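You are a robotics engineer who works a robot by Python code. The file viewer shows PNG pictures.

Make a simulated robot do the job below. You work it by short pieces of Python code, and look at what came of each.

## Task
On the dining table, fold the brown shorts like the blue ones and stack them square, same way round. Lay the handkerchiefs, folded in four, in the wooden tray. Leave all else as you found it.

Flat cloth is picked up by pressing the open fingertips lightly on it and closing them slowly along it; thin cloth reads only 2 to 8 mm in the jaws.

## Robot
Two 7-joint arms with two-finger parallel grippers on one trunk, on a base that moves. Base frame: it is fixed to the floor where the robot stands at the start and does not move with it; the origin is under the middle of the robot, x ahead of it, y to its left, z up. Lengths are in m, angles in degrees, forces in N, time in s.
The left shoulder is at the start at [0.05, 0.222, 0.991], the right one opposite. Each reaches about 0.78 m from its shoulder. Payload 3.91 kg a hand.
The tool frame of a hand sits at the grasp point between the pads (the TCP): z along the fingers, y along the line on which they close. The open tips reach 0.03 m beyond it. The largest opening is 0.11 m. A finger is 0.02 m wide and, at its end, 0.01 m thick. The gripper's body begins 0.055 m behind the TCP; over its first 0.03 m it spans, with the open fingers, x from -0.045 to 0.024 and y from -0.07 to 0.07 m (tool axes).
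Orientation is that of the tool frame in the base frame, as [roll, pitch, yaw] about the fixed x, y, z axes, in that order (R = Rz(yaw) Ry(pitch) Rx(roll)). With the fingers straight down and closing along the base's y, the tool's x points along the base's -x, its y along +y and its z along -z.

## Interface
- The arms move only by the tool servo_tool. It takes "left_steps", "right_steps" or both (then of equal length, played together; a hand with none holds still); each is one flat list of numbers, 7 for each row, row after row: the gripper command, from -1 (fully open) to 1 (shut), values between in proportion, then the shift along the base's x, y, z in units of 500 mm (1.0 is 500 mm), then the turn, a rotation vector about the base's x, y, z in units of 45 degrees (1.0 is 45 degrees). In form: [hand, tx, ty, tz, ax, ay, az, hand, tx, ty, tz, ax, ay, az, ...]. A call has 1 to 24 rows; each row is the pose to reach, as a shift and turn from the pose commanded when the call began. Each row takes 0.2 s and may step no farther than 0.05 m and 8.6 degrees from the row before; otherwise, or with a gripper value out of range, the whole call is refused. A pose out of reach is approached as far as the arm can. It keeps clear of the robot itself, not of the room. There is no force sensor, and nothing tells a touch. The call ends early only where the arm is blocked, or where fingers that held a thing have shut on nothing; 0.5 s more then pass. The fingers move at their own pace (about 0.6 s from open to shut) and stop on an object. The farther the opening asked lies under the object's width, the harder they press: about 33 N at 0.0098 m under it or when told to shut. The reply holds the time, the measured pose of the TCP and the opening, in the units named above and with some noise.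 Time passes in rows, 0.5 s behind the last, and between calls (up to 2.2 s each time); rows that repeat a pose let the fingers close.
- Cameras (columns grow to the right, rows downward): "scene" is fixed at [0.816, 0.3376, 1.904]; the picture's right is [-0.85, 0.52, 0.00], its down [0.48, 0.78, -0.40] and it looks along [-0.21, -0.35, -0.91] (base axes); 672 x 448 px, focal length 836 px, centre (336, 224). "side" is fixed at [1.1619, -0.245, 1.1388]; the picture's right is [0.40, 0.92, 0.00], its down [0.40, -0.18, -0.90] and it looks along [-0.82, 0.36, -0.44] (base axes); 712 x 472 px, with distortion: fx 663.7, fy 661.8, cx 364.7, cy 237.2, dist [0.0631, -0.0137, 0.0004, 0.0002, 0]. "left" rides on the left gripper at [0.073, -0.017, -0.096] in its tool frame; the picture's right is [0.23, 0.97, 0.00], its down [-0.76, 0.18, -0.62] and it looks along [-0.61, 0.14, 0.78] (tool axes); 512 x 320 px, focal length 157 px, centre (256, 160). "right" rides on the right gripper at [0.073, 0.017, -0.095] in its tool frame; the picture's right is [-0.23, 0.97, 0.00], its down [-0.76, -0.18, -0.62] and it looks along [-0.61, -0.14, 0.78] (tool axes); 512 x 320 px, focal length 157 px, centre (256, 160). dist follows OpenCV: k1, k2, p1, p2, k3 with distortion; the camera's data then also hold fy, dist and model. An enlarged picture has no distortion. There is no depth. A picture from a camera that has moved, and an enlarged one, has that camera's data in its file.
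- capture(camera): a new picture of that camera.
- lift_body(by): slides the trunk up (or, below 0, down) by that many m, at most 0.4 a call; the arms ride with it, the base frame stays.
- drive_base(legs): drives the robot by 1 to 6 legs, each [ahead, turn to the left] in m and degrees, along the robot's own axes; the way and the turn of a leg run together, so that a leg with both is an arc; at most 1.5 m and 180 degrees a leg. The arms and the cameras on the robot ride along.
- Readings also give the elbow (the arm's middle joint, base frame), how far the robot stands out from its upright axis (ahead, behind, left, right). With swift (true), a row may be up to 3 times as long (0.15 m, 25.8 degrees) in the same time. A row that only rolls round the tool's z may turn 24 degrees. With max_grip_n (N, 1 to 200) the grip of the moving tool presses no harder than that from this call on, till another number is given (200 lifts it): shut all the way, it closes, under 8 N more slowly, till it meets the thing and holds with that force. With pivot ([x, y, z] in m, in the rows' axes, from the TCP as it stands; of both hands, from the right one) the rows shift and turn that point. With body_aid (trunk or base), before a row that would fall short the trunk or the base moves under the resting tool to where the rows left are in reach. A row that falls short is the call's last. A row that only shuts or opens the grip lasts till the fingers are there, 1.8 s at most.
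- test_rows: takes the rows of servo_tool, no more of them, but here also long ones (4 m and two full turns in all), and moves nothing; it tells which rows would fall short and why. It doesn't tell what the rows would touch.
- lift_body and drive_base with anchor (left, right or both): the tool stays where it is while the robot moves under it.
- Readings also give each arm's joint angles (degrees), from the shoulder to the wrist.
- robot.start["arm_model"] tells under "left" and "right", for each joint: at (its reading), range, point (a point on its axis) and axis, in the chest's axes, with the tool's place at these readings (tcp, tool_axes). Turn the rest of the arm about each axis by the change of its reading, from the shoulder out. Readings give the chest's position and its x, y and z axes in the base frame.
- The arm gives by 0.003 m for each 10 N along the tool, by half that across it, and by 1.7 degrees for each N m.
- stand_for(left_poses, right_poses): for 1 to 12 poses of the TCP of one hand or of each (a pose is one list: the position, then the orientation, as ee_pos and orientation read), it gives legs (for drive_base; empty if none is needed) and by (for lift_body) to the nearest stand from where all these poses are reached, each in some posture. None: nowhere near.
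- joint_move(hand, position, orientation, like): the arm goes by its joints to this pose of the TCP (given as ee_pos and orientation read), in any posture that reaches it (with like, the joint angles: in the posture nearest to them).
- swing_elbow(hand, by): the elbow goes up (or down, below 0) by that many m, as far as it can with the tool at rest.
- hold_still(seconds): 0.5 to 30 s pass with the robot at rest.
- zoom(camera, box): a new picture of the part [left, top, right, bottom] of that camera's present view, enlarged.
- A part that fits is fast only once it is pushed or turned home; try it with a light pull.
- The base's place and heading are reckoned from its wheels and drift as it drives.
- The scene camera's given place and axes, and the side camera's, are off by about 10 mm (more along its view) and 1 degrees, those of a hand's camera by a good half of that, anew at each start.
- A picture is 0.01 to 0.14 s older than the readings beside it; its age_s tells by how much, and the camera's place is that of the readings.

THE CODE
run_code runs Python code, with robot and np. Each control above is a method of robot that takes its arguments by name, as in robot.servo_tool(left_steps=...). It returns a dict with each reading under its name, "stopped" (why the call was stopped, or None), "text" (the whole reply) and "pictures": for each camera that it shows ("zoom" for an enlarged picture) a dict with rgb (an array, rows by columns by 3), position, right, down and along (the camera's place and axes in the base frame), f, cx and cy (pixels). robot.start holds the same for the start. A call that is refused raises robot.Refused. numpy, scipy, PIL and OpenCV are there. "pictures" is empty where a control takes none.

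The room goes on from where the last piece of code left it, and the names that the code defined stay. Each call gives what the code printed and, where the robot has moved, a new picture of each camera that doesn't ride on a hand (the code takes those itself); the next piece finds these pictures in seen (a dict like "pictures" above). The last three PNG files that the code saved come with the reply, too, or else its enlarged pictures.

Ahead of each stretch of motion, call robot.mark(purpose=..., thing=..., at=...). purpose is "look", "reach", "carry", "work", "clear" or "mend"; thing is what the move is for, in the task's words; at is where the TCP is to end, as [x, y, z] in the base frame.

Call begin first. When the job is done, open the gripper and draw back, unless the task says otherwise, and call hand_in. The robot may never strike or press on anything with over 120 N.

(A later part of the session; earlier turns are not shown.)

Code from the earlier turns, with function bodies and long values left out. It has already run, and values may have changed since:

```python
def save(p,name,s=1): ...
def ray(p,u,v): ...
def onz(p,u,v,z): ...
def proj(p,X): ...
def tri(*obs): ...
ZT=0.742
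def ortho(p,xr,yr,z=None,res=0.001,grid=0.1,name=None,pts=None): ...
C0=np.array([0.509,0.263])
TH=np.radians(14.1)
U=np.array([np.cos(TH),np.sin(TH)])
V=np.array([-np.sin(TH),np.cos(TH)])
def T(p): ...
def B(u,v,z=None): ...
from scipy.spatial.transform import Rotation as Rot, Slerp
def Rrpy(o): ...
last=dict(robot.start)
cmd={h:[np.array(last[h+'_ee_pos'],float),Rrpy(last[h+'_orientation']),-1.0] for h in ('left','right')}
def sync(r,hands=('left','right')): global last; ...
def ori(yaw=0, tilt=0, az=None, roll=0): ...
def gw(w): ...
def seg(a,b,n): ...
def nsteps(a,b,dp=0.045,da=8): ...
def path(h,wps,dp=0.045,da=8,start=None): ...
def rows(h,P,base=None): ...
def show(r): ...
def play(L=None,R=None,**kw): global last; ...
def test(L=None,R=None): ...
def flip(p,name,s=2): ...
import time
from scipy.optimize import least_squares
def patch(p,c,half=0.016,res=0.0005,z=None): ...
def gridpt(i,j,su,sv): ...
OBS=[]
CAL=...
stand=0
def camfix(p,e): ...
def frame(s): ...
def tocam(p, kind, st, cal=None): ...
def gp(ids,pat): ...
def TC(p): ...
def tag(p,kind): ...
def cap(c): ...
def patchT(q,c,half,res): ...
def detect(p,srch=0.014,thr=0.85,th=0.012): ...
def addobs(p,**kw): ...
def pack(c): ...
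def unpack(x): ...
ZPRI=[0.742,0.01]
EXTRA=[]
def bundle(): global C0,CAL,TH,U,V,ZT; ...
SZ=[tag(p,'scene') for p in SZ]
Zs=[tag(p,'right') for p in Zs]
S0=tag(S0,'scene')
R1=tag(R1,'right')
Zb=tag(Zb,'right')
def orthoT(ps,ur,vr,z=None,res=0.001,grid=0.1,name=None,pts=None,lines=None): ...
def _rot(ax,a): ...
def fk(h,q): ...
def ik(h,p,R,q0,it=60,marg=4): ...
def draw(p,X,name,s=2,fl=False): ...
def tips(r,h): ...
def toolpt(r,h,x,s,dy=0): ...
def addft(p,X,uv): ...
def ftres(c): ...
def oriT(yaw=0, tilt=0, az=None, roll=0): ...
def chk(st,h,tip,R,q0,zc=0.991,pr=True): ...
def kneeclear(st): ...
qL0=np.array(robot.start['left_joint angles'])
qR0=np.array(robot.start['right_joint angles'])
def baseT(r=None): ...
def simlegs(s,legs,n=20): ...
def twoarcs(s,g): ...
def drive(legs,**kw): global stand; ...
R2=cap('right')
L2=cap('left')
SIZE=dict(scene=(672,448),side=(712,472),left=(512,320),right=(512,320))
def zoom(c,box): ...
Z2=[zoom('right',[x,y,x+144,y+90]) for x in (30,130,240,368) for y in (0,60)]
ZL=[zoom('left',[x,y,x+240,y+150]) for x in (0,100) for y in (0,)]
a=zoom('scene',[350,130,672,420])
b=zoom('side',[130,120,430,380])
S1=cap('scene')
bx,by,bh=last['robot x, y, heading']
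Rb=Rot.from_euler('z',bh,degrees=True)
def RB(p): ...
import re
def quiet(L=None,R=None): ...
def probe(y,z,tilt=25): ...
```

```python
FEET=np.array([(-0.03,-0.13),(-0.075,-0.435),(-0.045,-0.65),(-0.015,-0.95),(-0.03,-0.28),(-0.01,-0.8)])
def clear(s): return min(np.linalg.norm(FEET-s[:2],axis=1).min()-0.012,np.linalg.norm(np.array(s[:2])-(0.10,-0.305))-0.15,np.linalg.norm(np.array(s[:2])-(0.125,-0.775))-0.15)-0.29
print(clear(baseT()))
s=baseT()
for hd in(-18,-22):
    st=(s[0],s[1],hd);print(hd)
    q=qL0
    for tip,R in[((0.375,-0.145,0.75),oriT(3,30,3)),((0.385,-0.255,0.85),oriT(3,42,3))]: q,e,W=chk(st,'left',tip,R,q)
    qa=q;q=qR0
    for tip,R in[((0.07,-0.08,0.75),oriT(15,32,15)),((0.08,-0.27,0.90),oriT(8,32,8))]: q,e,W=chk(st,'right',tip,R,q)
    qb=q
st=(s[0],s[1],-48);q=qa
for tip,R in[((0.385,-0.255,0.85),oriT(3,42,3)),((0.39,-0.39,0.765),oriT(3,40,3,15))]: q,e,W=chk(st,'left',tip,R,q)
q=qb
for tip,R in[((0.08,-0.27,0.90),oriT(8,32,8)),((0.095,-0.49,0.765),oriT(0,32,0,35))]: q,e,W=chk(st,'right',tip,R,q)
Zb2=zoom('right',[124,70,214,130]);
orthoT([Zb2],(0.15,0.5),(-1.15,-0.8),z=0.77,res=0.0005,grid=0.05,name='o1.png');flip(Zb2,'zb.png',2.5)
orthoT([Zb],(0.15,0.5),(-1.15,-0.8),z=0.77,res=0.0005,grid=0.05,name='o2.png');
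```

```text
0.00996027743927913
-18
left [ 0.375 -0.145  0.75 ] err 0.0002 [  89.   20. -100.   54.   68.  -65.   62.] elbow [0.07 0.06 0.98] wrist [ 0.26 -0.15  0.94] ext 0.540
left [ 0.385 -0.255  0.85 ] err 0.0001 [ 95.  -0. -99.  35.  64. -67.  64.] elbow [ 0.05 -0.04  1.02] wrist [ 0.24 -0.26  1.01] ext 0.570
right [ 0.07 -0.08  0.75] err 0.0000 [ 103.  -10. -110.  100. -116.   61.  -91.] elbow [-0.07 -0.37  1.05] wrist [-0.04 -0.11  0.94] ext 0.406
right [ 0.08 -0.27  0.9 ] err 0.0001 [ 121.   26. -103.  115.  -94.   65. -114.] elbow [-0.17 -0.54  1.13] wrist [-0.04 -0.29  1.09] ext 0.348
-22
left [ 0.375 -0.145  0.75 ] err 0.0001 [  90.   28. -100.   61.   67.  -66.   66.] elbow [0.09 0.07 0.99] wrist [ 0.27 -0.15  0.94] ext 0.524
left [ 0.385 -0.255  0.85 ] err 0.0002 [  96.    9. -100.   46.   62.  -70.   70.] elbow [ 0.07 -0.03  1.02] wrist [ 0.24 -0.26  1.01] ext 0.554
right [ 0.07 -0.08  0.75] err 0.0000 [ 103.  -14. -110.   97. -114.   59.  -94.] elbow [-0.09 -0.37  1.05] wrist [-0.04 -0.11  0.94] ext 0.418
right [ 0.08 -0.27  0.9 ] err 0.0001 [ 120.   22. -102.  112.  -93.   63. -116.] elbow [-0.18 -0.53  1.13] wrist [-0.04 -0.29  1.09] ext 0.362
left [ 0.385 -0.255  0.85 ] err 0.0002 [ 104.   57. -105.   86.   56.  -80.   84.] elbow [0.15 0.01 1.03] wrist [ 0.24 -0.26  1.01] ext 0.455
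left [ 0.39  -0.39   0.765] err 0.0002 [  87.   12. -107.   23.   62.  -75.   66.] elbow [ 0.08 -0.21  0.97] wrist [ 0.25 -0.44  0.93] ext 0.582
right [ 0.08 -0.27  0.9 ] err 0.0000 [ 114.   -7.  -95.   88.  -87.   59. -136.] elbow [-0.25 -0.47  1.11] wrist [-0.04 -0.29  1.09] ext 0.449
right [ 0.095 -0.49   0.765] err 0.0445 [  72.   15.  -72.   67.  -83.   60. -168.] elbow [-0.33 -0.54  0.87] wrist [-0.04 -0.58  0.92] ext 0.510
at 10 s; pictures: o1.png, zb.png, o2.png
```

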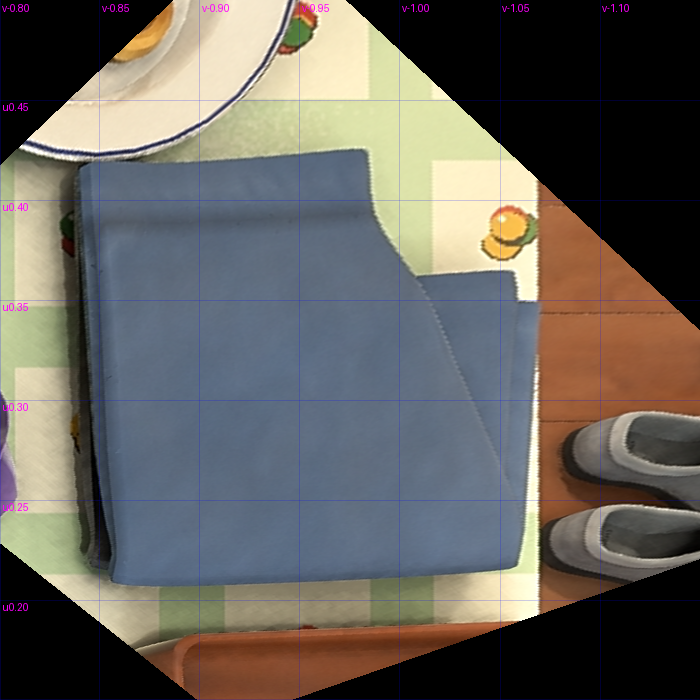

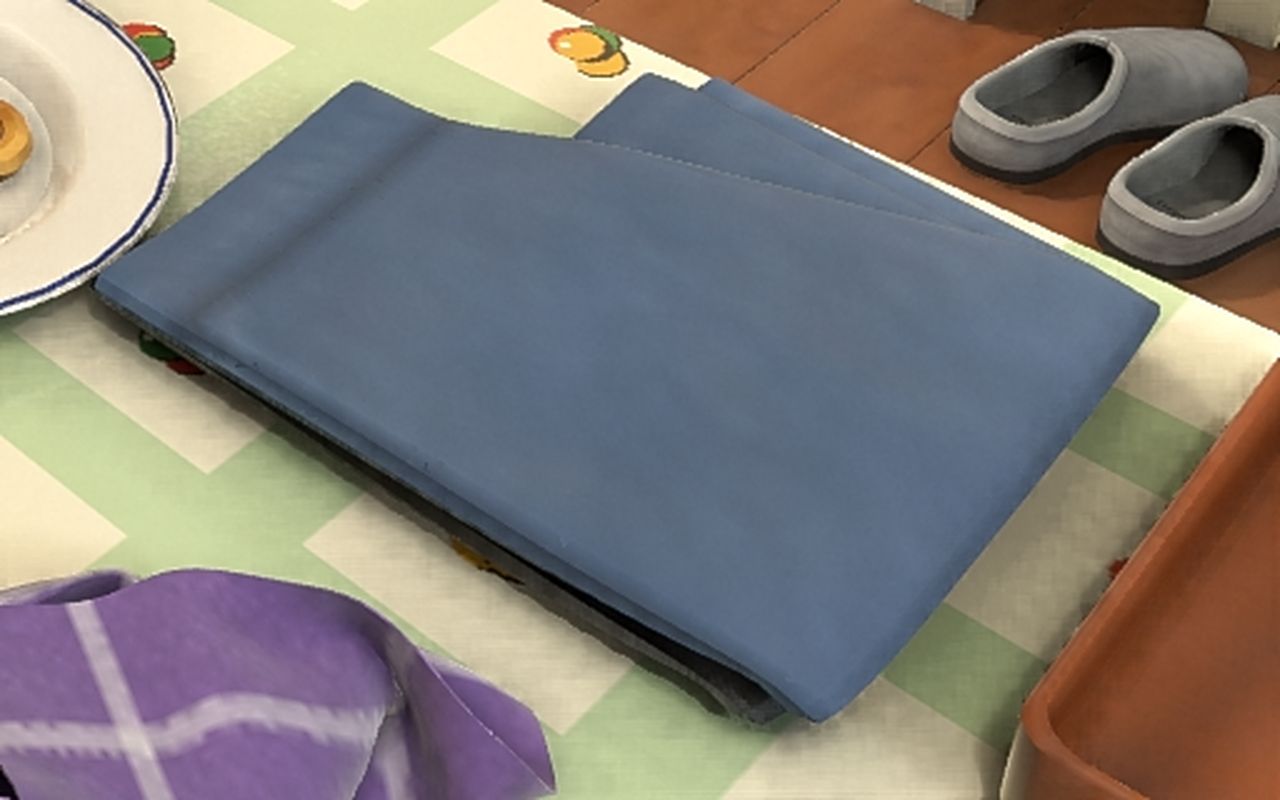

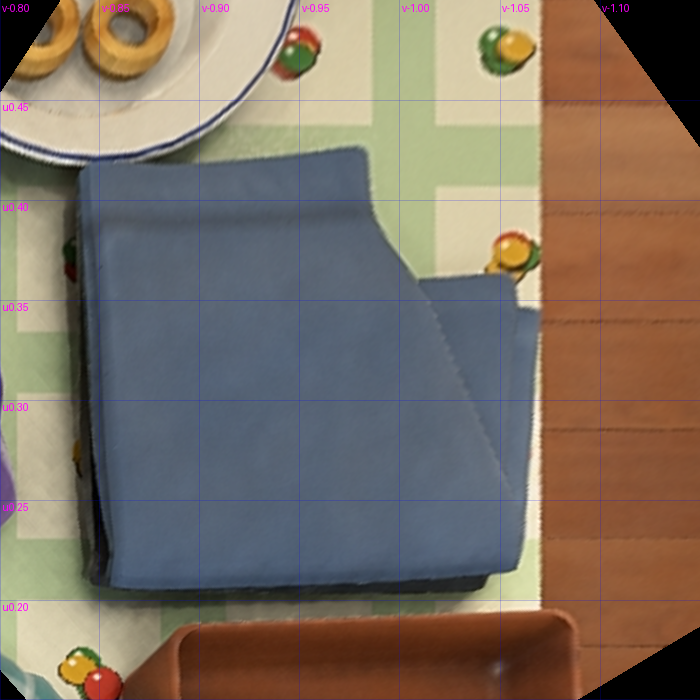

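```python
def RT(R): return Rot.from_euler('z',TH)*R      # table-frame orientation -> base
def W(tip,R,w=None,n=None):
    # waypoint from fingertip-centre position and orientation in the table frame
    tcp=np.array(tip,float)-R.apply([0,0,0.03])
    o=(B(*tcp),RT(R),None if w is None else gw(w))
    return o if n is None else o+(n,)
def tipT(h,r=None):
    r=r or last;return T(np.array(r[h+'_ee_pos'])+Rrpy(r[h+'_orientation']).apply([0,0,0.03]))
def tipC(h): return T(cmd[h][0]+cmd[h][1].apply([0,0,0.03]))
def mark(purpose,thing,tip): robot.mark(purpose=purpose,thing=thing,at=[float(x) for x in B(tip[0],tip[1],tip[2]+0.03)])
def both(wl,wr,dp=0.045,da=8):
    # synchronised waypoints
    a,b=cmd['left'],cmd['right'];L=[];R=[]
    for x,y in zip(wl,wr):
        n=max(len(path('left',[x],dp,da,a)),len(path('right',[y],dp,da,b)))
        L+=path('left',[tuple(x[:3])+(n,)],start=a);R+=path('right',[tuple(y[:3])+(n,)],start=b);a,b=L[-1],R[-1]
    return L,R
mark('reach','brown shorts',(0.375,-0.14,0.80))
r=drive([[0,-13.0]])
print(r['text'])
L,R=both([W((0.375,-0.14,0.81),oriT(3,30,3),0.055)],[W((0.07,-0.08,0.81),oriT(14,32,14),0.055)])
print(len(L));test(L,R)
R3=cap('right');L3=cap('left')
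Z3=[zoom('right',[x,y,x+144,y+90]) for x in (130,240,368) for y in (0,60)]
ZL=[zoom('left',[x,y,x+240,y+150]) for x in (0,100,200) for y in (0,)]
for p in [R3,L3]+Z3+ZL:
    d=addobs(p);print(len(d),d[:,6:].mean(0) if len(d) else '')
flip(L3,'l.png',2)
```

```text
t 11.2 stop None | L [ 0.1122 -0.1172  0.9119] 0.1101 | R [ 0.0568 -0.5972  1.2001] 0.1101 | chest z 0.9907
[ -0.3413  -0.1284 -20.1029] [0.58, 0.29, 0.47, 0.4]
time: 11.2
left_ee_pos: [0.6566, 0.1762, 0.9119]
left_orientation: [-179.9, 0.1, 175.3]
left_width: 0.1101
left_joint angles: [106.3, 42.8, -89.7, 103.3, 104.3, -98.1, 61.5]
left_elbow: [0.524, 0.429, 1.056]
right_ee_pos: [0.7324, -0.301, 1.2001]
right_orientation: [-179.9, 27.8, 160.4]
right_width: 0.1101
right_joint angles: [136.9, 27.7, -100.1, 45.3, -83.8, 103.9, -150.8]
right_elbow: [0.429, -0.319, 1.187]
trunk travel left (down, up): [-0.233, 0.25]
robot x, y, heading: [0.2229, 0.0434, -4.5]
stands out: [0.58, 0.29, 0.47, 0.4]
chest position: [0.219, 0.0424, 0.9907]
chest axes: [[0.9967, -0.0814, 0.0], [0.0814, 0.9967, 0.0001], [0.0, -0.0001, 1.0]]
14
every row is in reach
45 [-0.0023 -0.0053]
17 [-0.0005 -0.002 ]
6 [-0.0019 -0.0044]
9 [-0.0046 -0.0051]
10 [-0.0013 -0.0058]
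16 [-0.0036 -0.006 ]
7 [-0.0004 -0.0074]
0 
4 [ 0.002  -0.0043]
2 [ 0.0018 -0.0048]
0
at 11 s; pictures: scene, side, l.png
```

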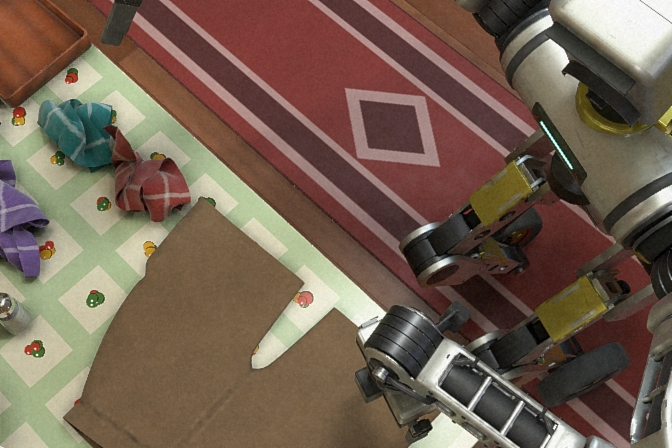

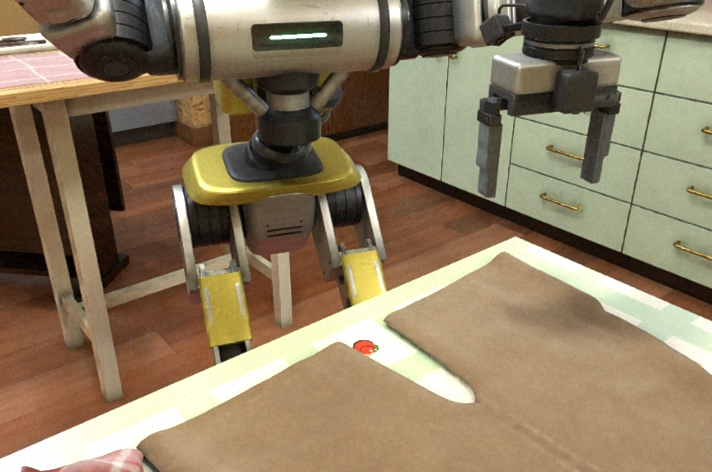

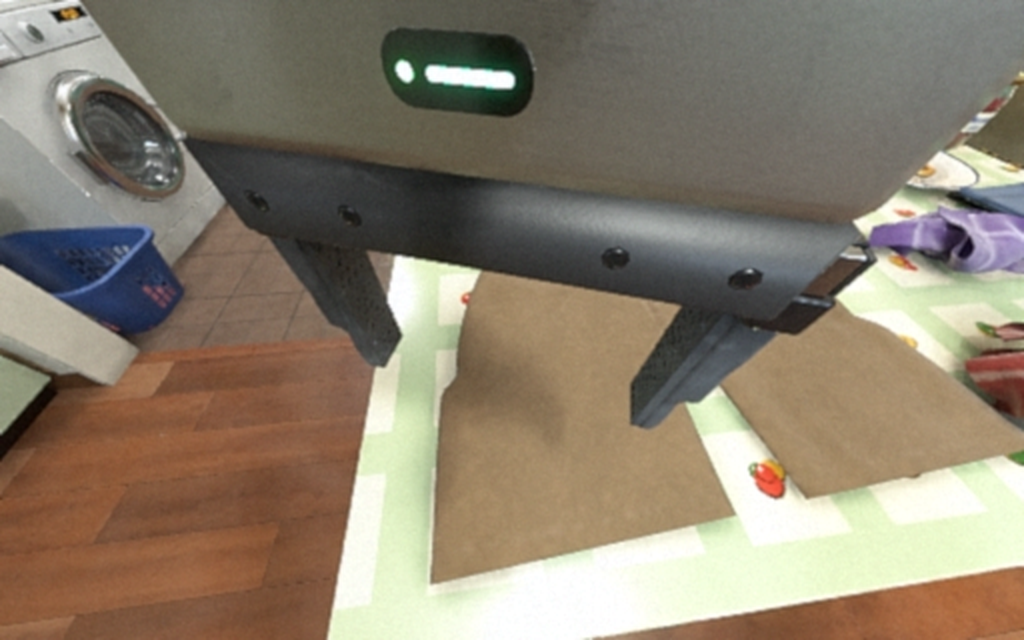

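```python
def obsres(c,p,d):
    q=tocam(p,p['kind'],p['stand'],c);X=gp(d[:,:4],c['pat']);uv=proj(q,X)
    m=uv[:,2:3]/p['f']
    return ((uv[:,:2]-d[:,4:6])*m/np.sqrt(0.0006**2+(0.5*m)**2)).ravel()
def setframe():
    global C0,TH,U,V,ZT
    C0,TH=frame(CAL['stands'][stand]);U=np.array([np.cos(TH),np.sin(TH)]);V=np.array([-np.sin(TH),np.cos(TH)]);ZT=CAL['pat'][4]
def bundle():
    global CAL
    def f(x):
        c=unpack(x);r=[obsres(c,p,d) for p,d in OBS]
        for fn in EXTRA: r.append(fn(c))
        for k in('scene','side'): r+=[c[k][:3]/[0.007,0.007,0.012],c[k][3:]/np.radians(0.7)]
        for k in('left','right'): r+=[c[k][:3]/0.005,c[k][3:]/np.radians(0.4)]
        S=np.array(c['stands'])
        r+=[(c['pat']-[0.1085,0.1097,0.076,0.077,ZPRI[0]])/[.01,.01,.01,.01,ZPRI[1]],S[0]/0.1,np.diff(S,axis=0).ravel()/0.02]
        return np.concatenate(r)
    s=least_squares(f,pack(CAL),loss='soft_l1',f_scale=1.5,x_scale=0.001,max_nfev=25);CAL=unpack(s.x);setframe()
    print('n',len(s.fun),'rms',np.sqrt((s.fun**2).mean()).round(2),'pat',CAL['pat'],'C0',C0,'TH',np.degrees(TH).round(2))
    for k in('scene','side','left','right'):print(k,(CAL[k][:3]*1000).round(1),np.degrees(CAL[k][3:]).round(2),end='; ')
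    print()
bundle();print(baseT())
L,R=both([W((0.375,-0.14,0.80),oriT(3,30,3),0.06)],[W((0.075,-0.08,0.80),oriT(14,32,14),0.06)])
r=play(L,R);print(r['text'])
R4=cap('right');L4=cap('left');flip(L4,'l.png',2);flip(R4,'r.png',2)
```

```text
n 920 rms 1.15 pat [0.1081 0.1098 0.0763 0.0761 0.7474] C0 [0.5206 0.2557] TH 15.27
scene [ -7.3  -1.2 -11.6] [-0.19 -0.68 -0.93]; side [ 3.3  2.7 -6.5] [-0.23  0.04 -0.15]; left [-1.3  4.6  2.1] [-0.06 -0.39 -0.78]; right [ 1.9  6.7 10.6] [-0.14  0.26  0.36]; 
[ -0.3431  -0.1264 -19.768 ]
t 14.6 stop None | L [ 0.36   -0.1415  0.8261] 0.06 | R [ 0.0594 -0.0837  0.825 ] 0.06 | chest z 0.9913
time: 14.6
left_ee_pos: [0.9051, 0.2139, 0.8261]
left_orientation: [180.0, 29.9, -161.6]
left_width: 0.06
left_joint angles: [93.5, 24.3, -97.6, 57.0, 70.3, -70.5, 60.6]
left_elbow: [0.574, 0.341, 1.006]
right_ee_pos: [0.5999, 0.1905, 0.825]
right_orientation: [-180.0, 32.0, -150.7]
right_width: 0.06
right_joint angles: [108.7, -10.7, -105.0, 97.3, -107.1, 62.0, -97.2]
right_elbow: [0.531, -0.131, 1.079]
left joints allow a turn about the tool's z of: [230.0, -110.0]
right joints allow a turn about the tool's z of: [310.0, -80.0]
trunk travel left (down, up): [-0.233, 0.25]
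robot x, y, heading: [0.2229, 0.0434, -4.5]
stands out: [0.71, 0.29, 0.39, 0.29]
chest position: [0.219, 0.0424, 0.9913]
chest axes: [[0.9967, -0.0818, 0.0], [0.0818, 0.9967, 0.0001], [-0.0001, -0.0001, 1.0]]
at 15 s; pictures: scene, side, l.png, r.png
```

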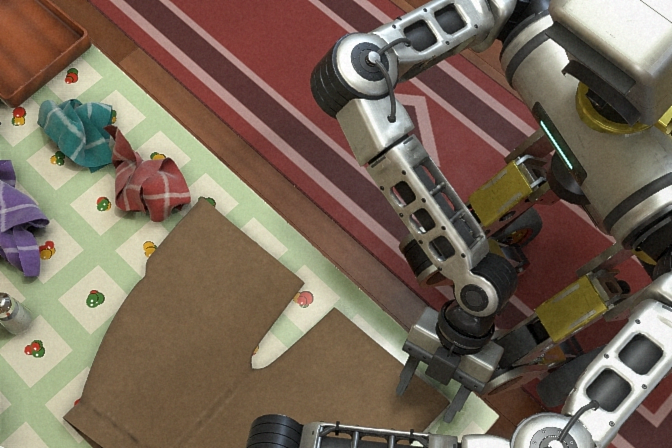

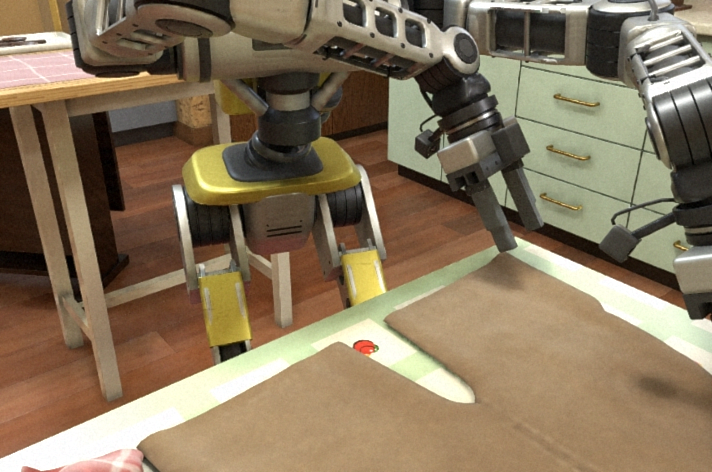

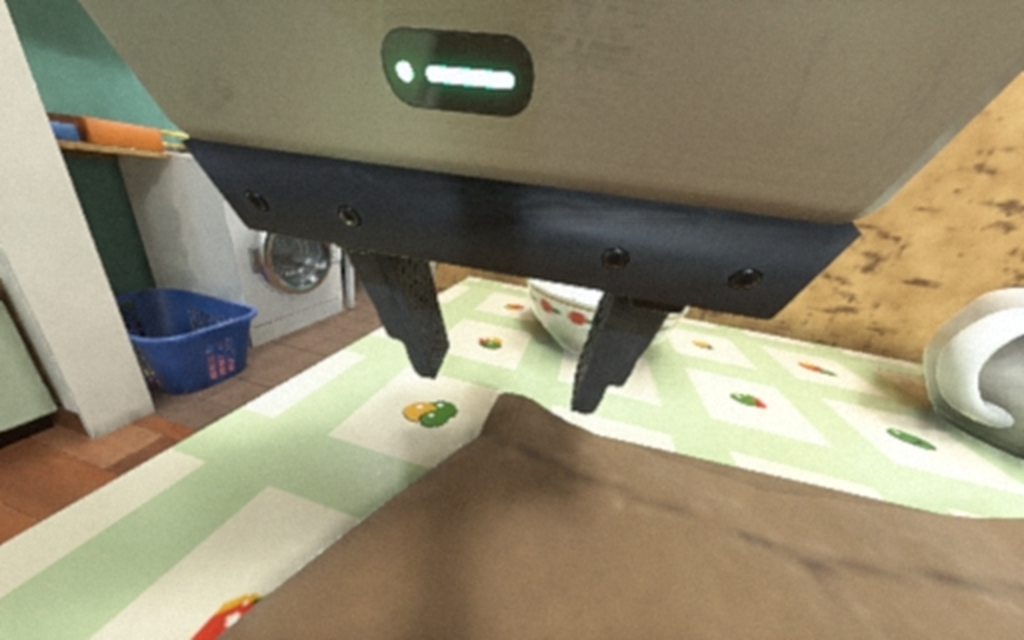

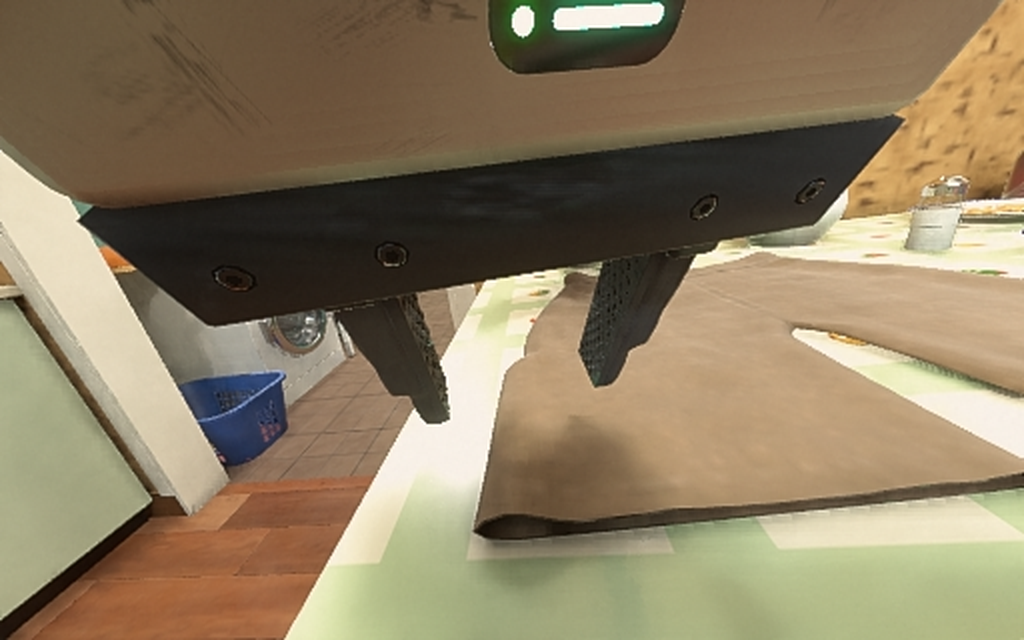

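```python
for p in [R4,L4]:
    d=addobs(p,srch=0.008,thr=0.8);print(len(d),d[:,[0,1,6,7]])
bundle();print(baseT())
print(tipT('left'),tipT('right'))
orthoT([L4],(0.25,0.56),(-0.36,0.02),z=ZT+0.006,res=0.0005,grid=0.02,name='o1.png');
orthoT([R4],(-0.02,0.25),(-0.36,0.02),z=ZT+0.006,res=0.0005,grid=0.02,name='o2.png');
orthoT([R1]+Zs+[S0]+SZ,(-0.05,0.55),(-0.7,0.05),z=ZT+0.006,res=0.0006,grid=0.05,name='o3.png');
```

```text
7 [[ 0.      1.      0.002  -0.002 ]
 [ 2.      0.      0.004  -0.0015]
 [ 3.      0.     -0.0015 -0.001 ]
 [ 4.      0.      0.0035 -0.001 ]
 [ 4.      4.      0.002  -0.0045]
 [ 4.      5.      0.0055 -0.005 ]
 [ 1.      0.     -0.002  -0.0015]]
21 [[ 4.      0.      0.0015  0.001 ]
 [ 4.      1.      0.002  -0.0005]
 [ 4.      2.      0.0025 -0.0015]
 [ 5.      2.      0.002  -0.0005]
 [ 3.      0.      0.0005  0.001 ]
 [ 4.      1.      0.0015  0.    ]
 [ 4.      2.      0.0015  0.    ]
 [ 4.      3.      0.002  -0.001 ]
 [ 5.      0.      0.0035  0.001 ]
 [ 5.      2.      0.0005  0.    ]
 [ 5.      3.      0.0025  0.0005]
 [ 3.      1.      0.002  -0.0005]
 [ 3.      2.      0.0055 -0.002 ]
 [ 4.      2.      0.0055 -0.003 ]
 [ 2.      0.      0.0005  0.001 ]
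 [ 3.      2.      0.0025 -0.001 ]
 [ 4.      0.      0.0055  0.0025]
 [ 4.      2.      0.0045 -0.001 ]
 [ 4.      3.      0.0025 -0.002 ]
 [ 5.      3.      0.0065 -0.0015]
 [ 5.      4.      0.005  -0.003 ]]
n 976 rms 1.13 pat [0.108  0.1096 0.0762 0.076  0.7489] C0 [0.5204 0.2554] TH 15.3
scene [ -8.1  -1.1 -11.9] [-0.17 -0.63 -0.97]; side [ 2.6  1.3 -3.6] [-0.28  0.1  -0.08]; left [-1.2  4.8  1.6] [-0.04 -0.43 -0.85]; right [ 2.   6.8 10.3] [-0.17  0.32  0.37]; 
[ -0.3428  -0.126  -19.7994]
[ 0.3751 -0.1407  0.8001] [ 0.075  -0.0797  0.7996]
at 15 s; pictures: o1.png, o2.png, o3.png
```

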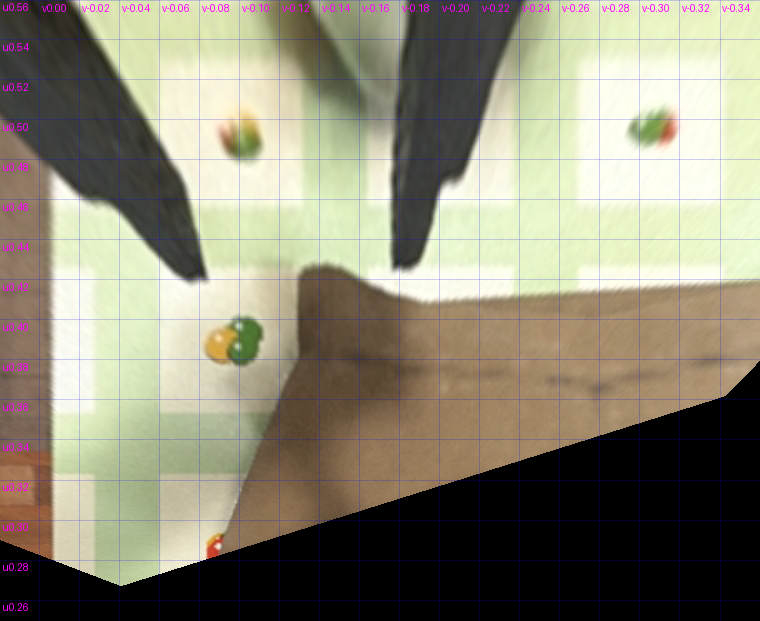

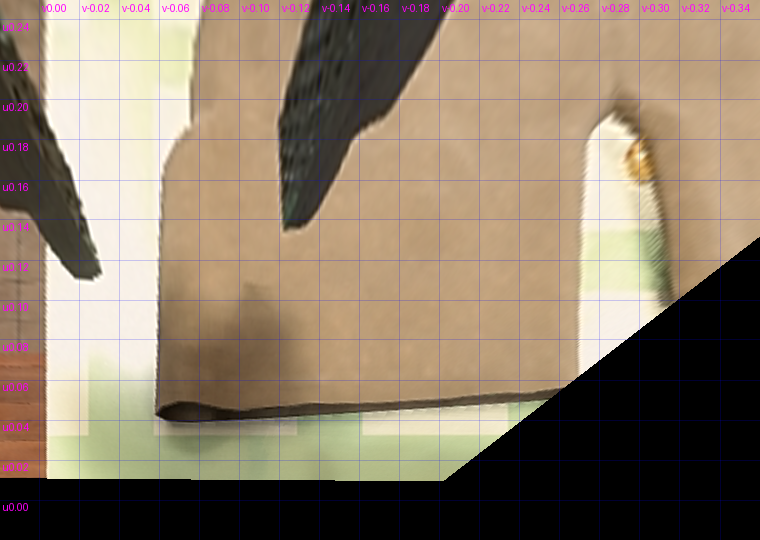

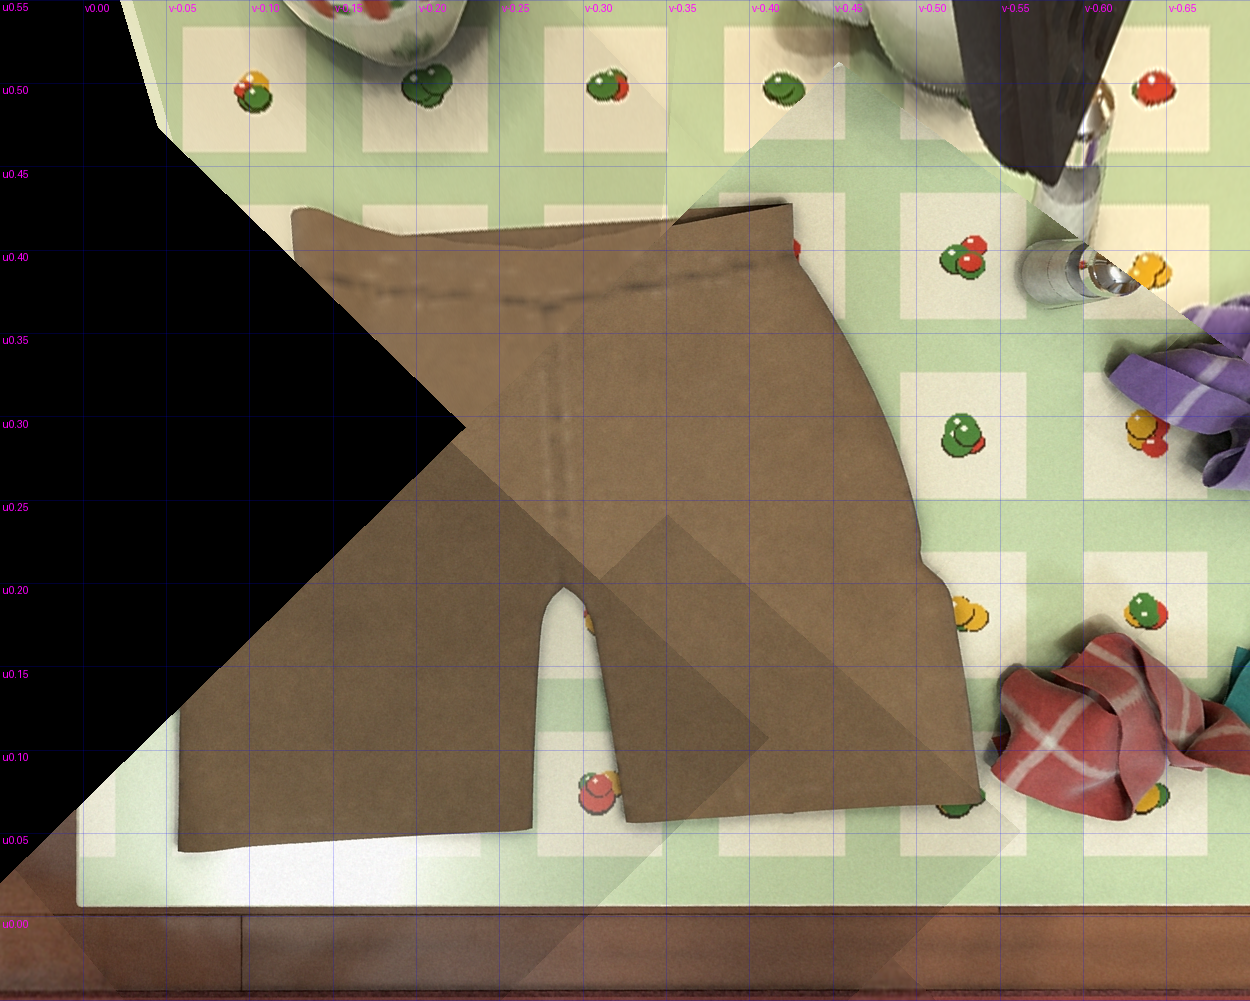

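```python
RLp=oriT(3,30,3);RRp=oriT(8,30,8)
mark('reach','brown shorts',(0.385,-0.1445,0.757))
L,R=both([W((0.385,-0.1445,0.772),RLp,0.055),W((0.385,-0.1445,0.757),RLp,0.055)],[W((0.068,-0.0745,0.772),RRp,0.055),W((0.068,-0.0745,0.757),RRp,0.055)],dp=0.012)
r=play(L,R)
for h in('left','right'):print(h,tipT(h),tipC(h),np.degrees((Rrpy(r[h+'_orientation'])*cmd[h][1].inv()).as_rotvec()))
def hz(h,name,box=(176,70,336,170),s=2):
    p=zoom(h,box);flip(p,name,s);return p
hz('left','l.png');hz('right','r.png');
```

```text
t 16.1 stop None | L [ 0.3704 -0.1458  0.7838] 0.0539 | R [ 0.0529 -0.0766  0.7836] 0.0539 | chest z 0.9907
left [ 0.3853 -0.145   0.7578] [ 0.385  -0.1445  0.757 ] [-0.1137  0.0676  0.0507]
right [ 0.0677 -0.0744  0.7576] [ 0.068  -0.0745  0.757 ] [0.0795 0.0344 0.2506]
at 16 s; pictures: scene, side, l.png, r.png
```

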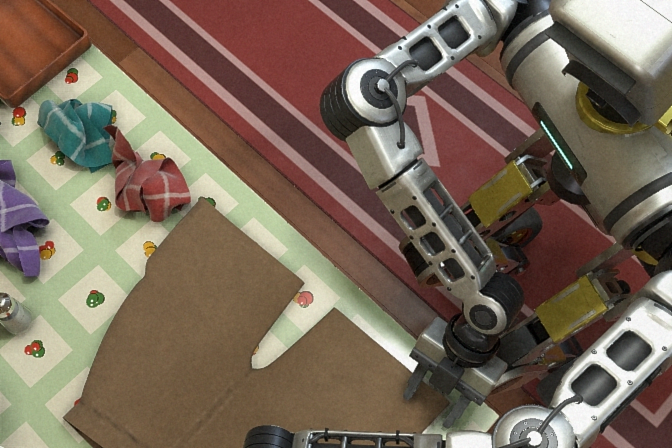

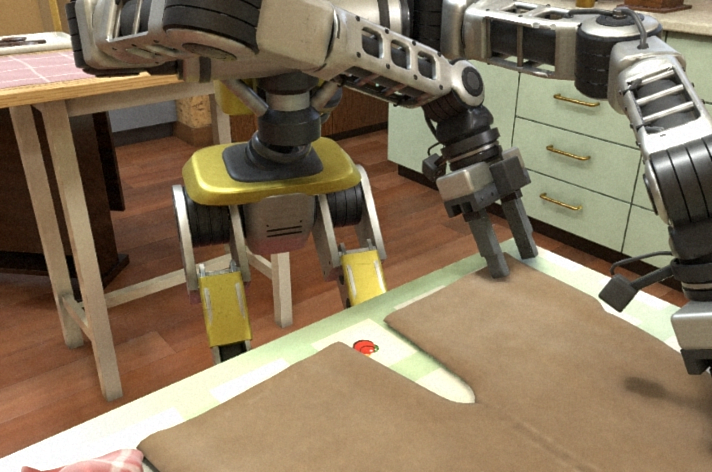

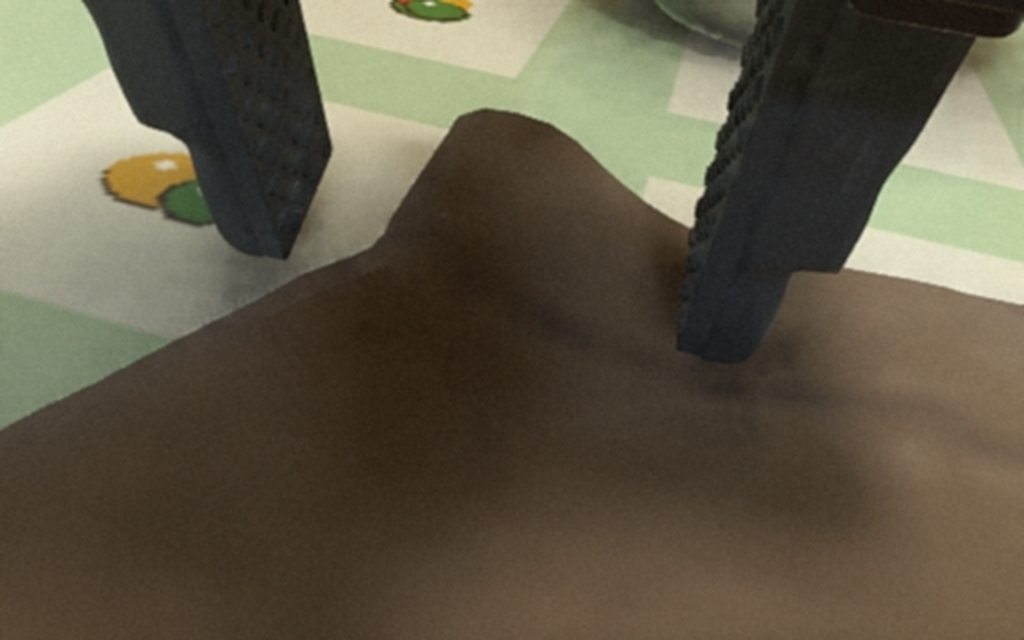

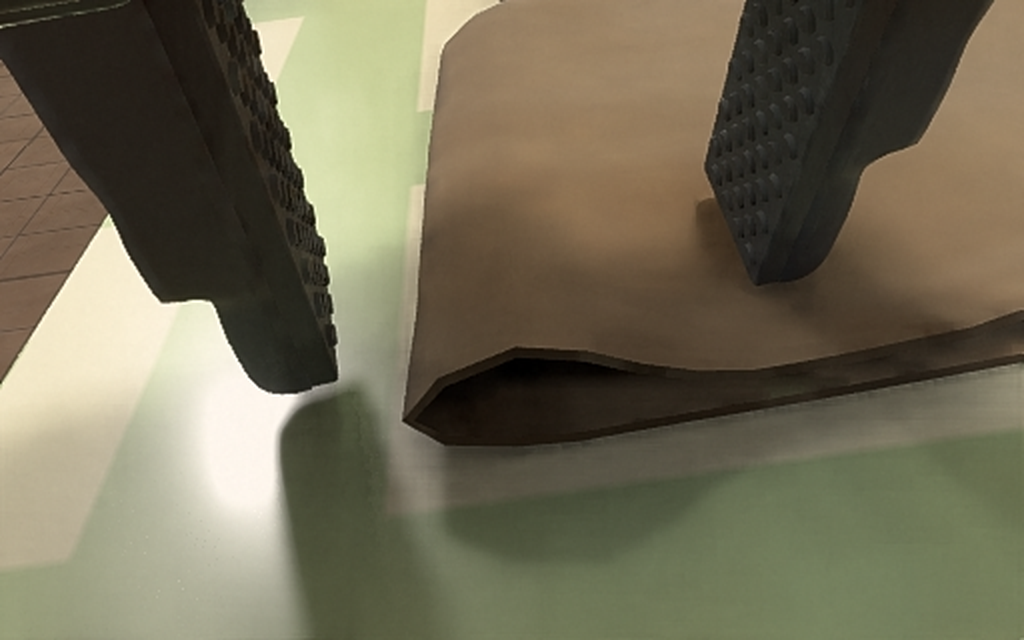

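```python
def pinch(tip,R,w,fixed=0,n=6,w1=0.0,lift=0.0):
    # close from w; fixed=+1/-1 keeps the finger on the tool's +y/-y side where it is
    y=R.apply([0,1,0]);out=[]
    for k in range(1,n+1):
        wk=w+(w1-w)*k/n
        out.append(W(np.array(tip)+fixed*y*(w-max(wk,0.006))/2+[0,0,lift*k/n],R,wk,1))
    return out
tl=(0.385,-0.1445,0.755);tr=(0.068,-0.0745,0.755)
mark('work','brown shorts',(0.385,-0.169,0.755))
L=path('left',[W(tl,RLp,0.055,2)]+pinch(tl,RLp,0.055,-1));R=path('right',[W(tr,RRp,0.055,2)]+pinch(tr,RRp,0.055,-1))
t0=time.time();r=play(L+[L[-1]],R+[R[-1]]);print(time.time()-t0)
for h in('left','right'):print(h,tipT(h),tipC(h),np.degrees((Rrpy(r[h+'_orientation'])*cmd[h][1].inv()).as_rotvec()))
hz('left','l.png');hz('right','r.png');
```

```text
t 18.3 stop None | L [ 0.3705 -0.1698  0.7836] 0.0045 | R [ 0.0564 -0.1004  0.7837] 0.0042 | chest z 0.9907
17.58719563484192
left [ 0.3856 -0.1689  0.7577] [ 0.3863 -0.169   0.755 ] [ 0.2083 -0.3523  0.2509]
right [ 0.0714 -0.0981  0.7578] [ 0.0714 -0.0988  0.755 ] [ 0.4757 -0.2306  0.2018]
at 18 s; pictures: scene, side, l.png, r.png
```

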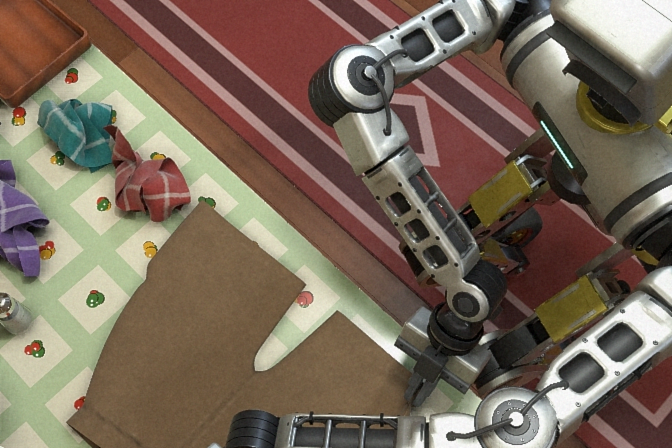

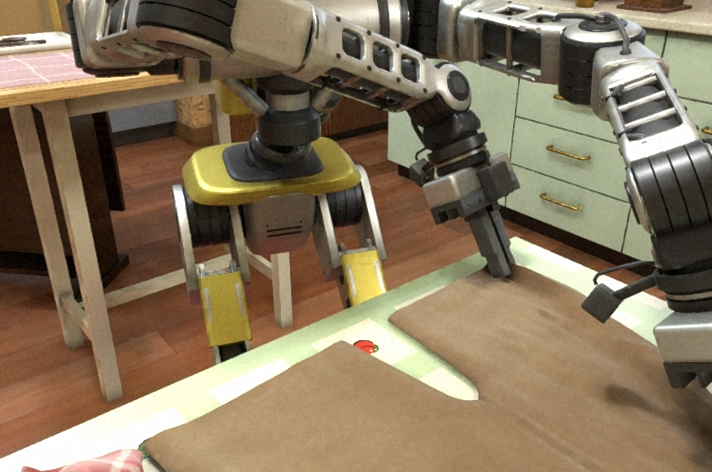

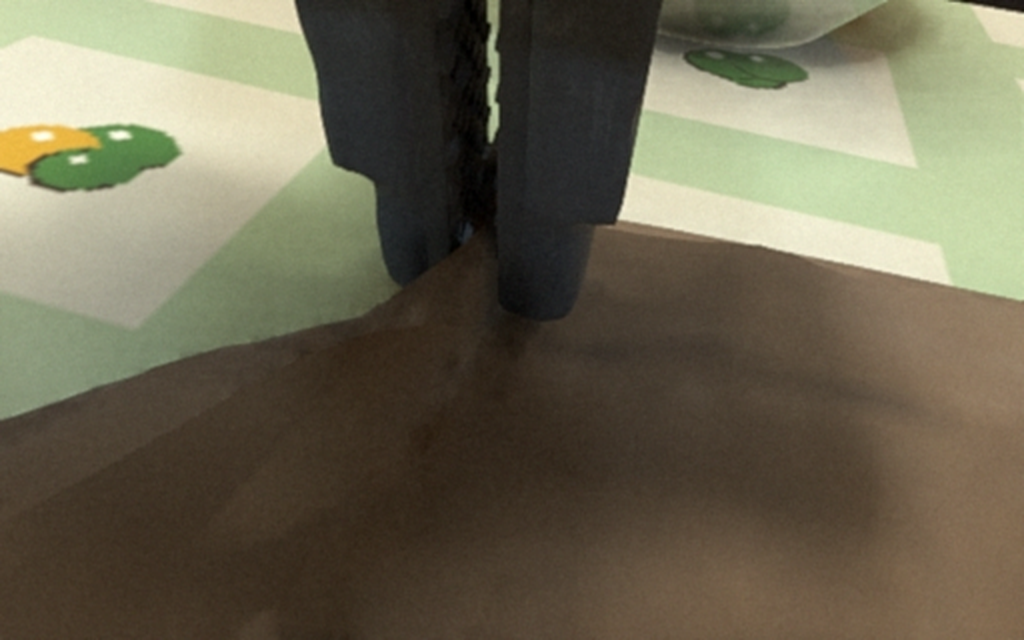

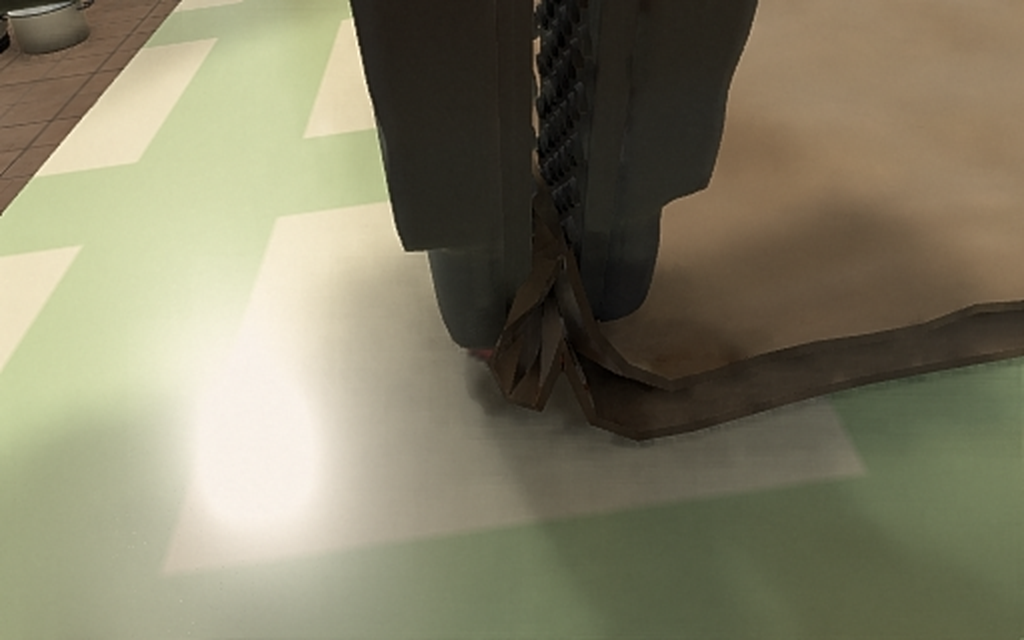

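```python
def sview(ur,vr,z=None,res=0.0006,name='o1.png',grid=0.05,pts=None,lines=None,cam='scene'):
    z=ZT+0.005 if z is None else z
    p=cap(cam);uv=proj(TC(p),[[u,v,z] for u in ur for v in vr]);w,h=SIZE[cam]
    x0,y0=np.clip(uv[:,:2].min(0),0,[w,h]);x1,y1=np.clip(uv[:,:2].max(0),0,[w,h])
    ps=[p]
    nx=int(np.ceil((x1-x0)/260));ny=int(np.ceil((y1-y0)/175))
    for i in range(nx):
        for j in range(ny):
            ps.append(zoom(cam,[x0+(x1-x0)*i/nx,y0+(y1-y0)*j/ny,x0+(x1-x0)*(i+1)/nx,y0+(y1-y0)*(j+1)/ny]))
    orthoT(ps,ur,vr,z=z,res=res,grid=grid,name=name,pts=pts,lines=lines);return ps
sview((-0.02,0.48),(-0.62,0.0));
```

```text
at 18 s; pictures: o1.png
```

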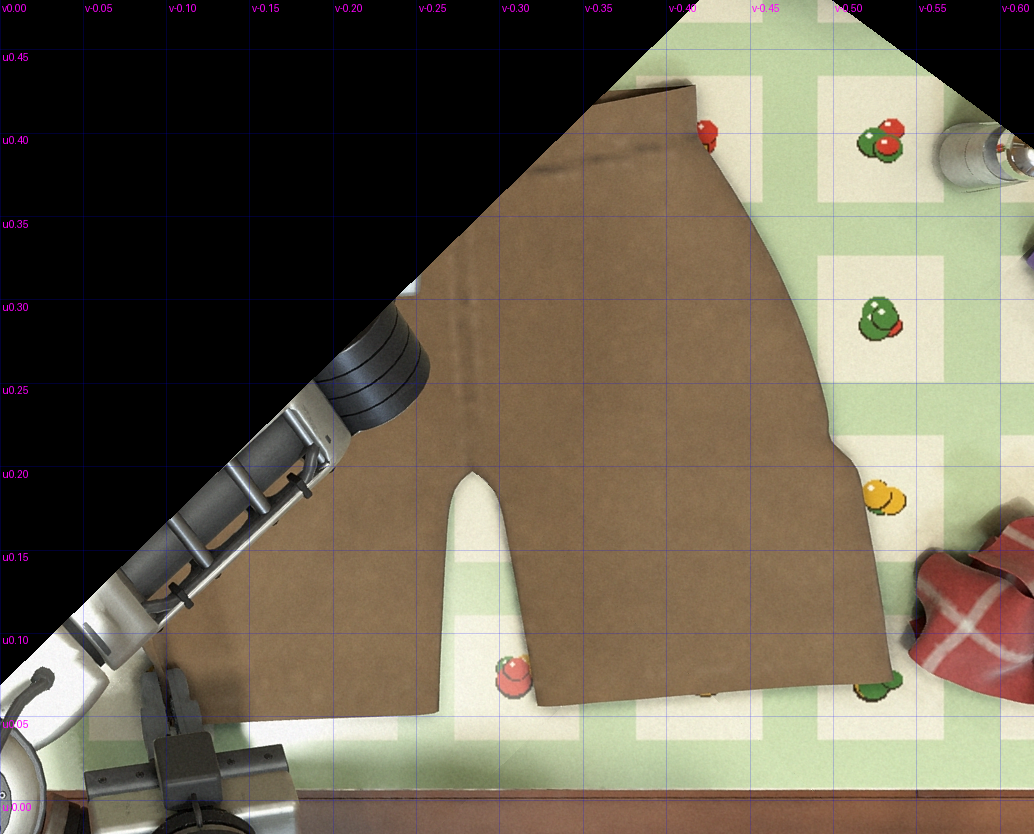

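```python
c0=np.array([0.197,-0.283]);an=np.radians(3.8);ea=np.array([np.cos(an),np.sin(an)]);ep=np.array([-np.sin(an),np.cos(an)])
def arc(p0,th,k,z0=0.758,z1=0.768):
    d=np.array(p0)-c0;a=d@ea;b=d@ep;t=np.radians(th)
    q=c0+a*ea+b*np.cos(t)*ep
    return np.r_[q,z0+(z1-z0)*th/180+k*b*np.sin(t)]
pL=(0.386,-0.169);pR=(0.0714,-0.099)
ths=np.arange(9,91,9)
L=path('left',[W(arc(pL,t,0.8),oriT(3,30+11*t/90,3),0,1) for t in ths])
R=path('right',[W(arc(pR,t,0.72),oriT(8,30,8,12*t/90),0,1) for t in ths])
test(L,R)
mark('work','brown shorts',arc(pL,180,0.8))
r=play(L,R)
flip(cap('left'),'l.png',2);flip(cap('right'),'r.png',2)
```

```text
every row is in reach
t 20.9 stop None | L [ 0.3731 -0.2712  0.8673] 0.0045 | R [ 0.069  -0.2978  0.9262] 0.0038 | chest z 0.9911
at 21 s; pictures: scene, side, l.png, r.png
```

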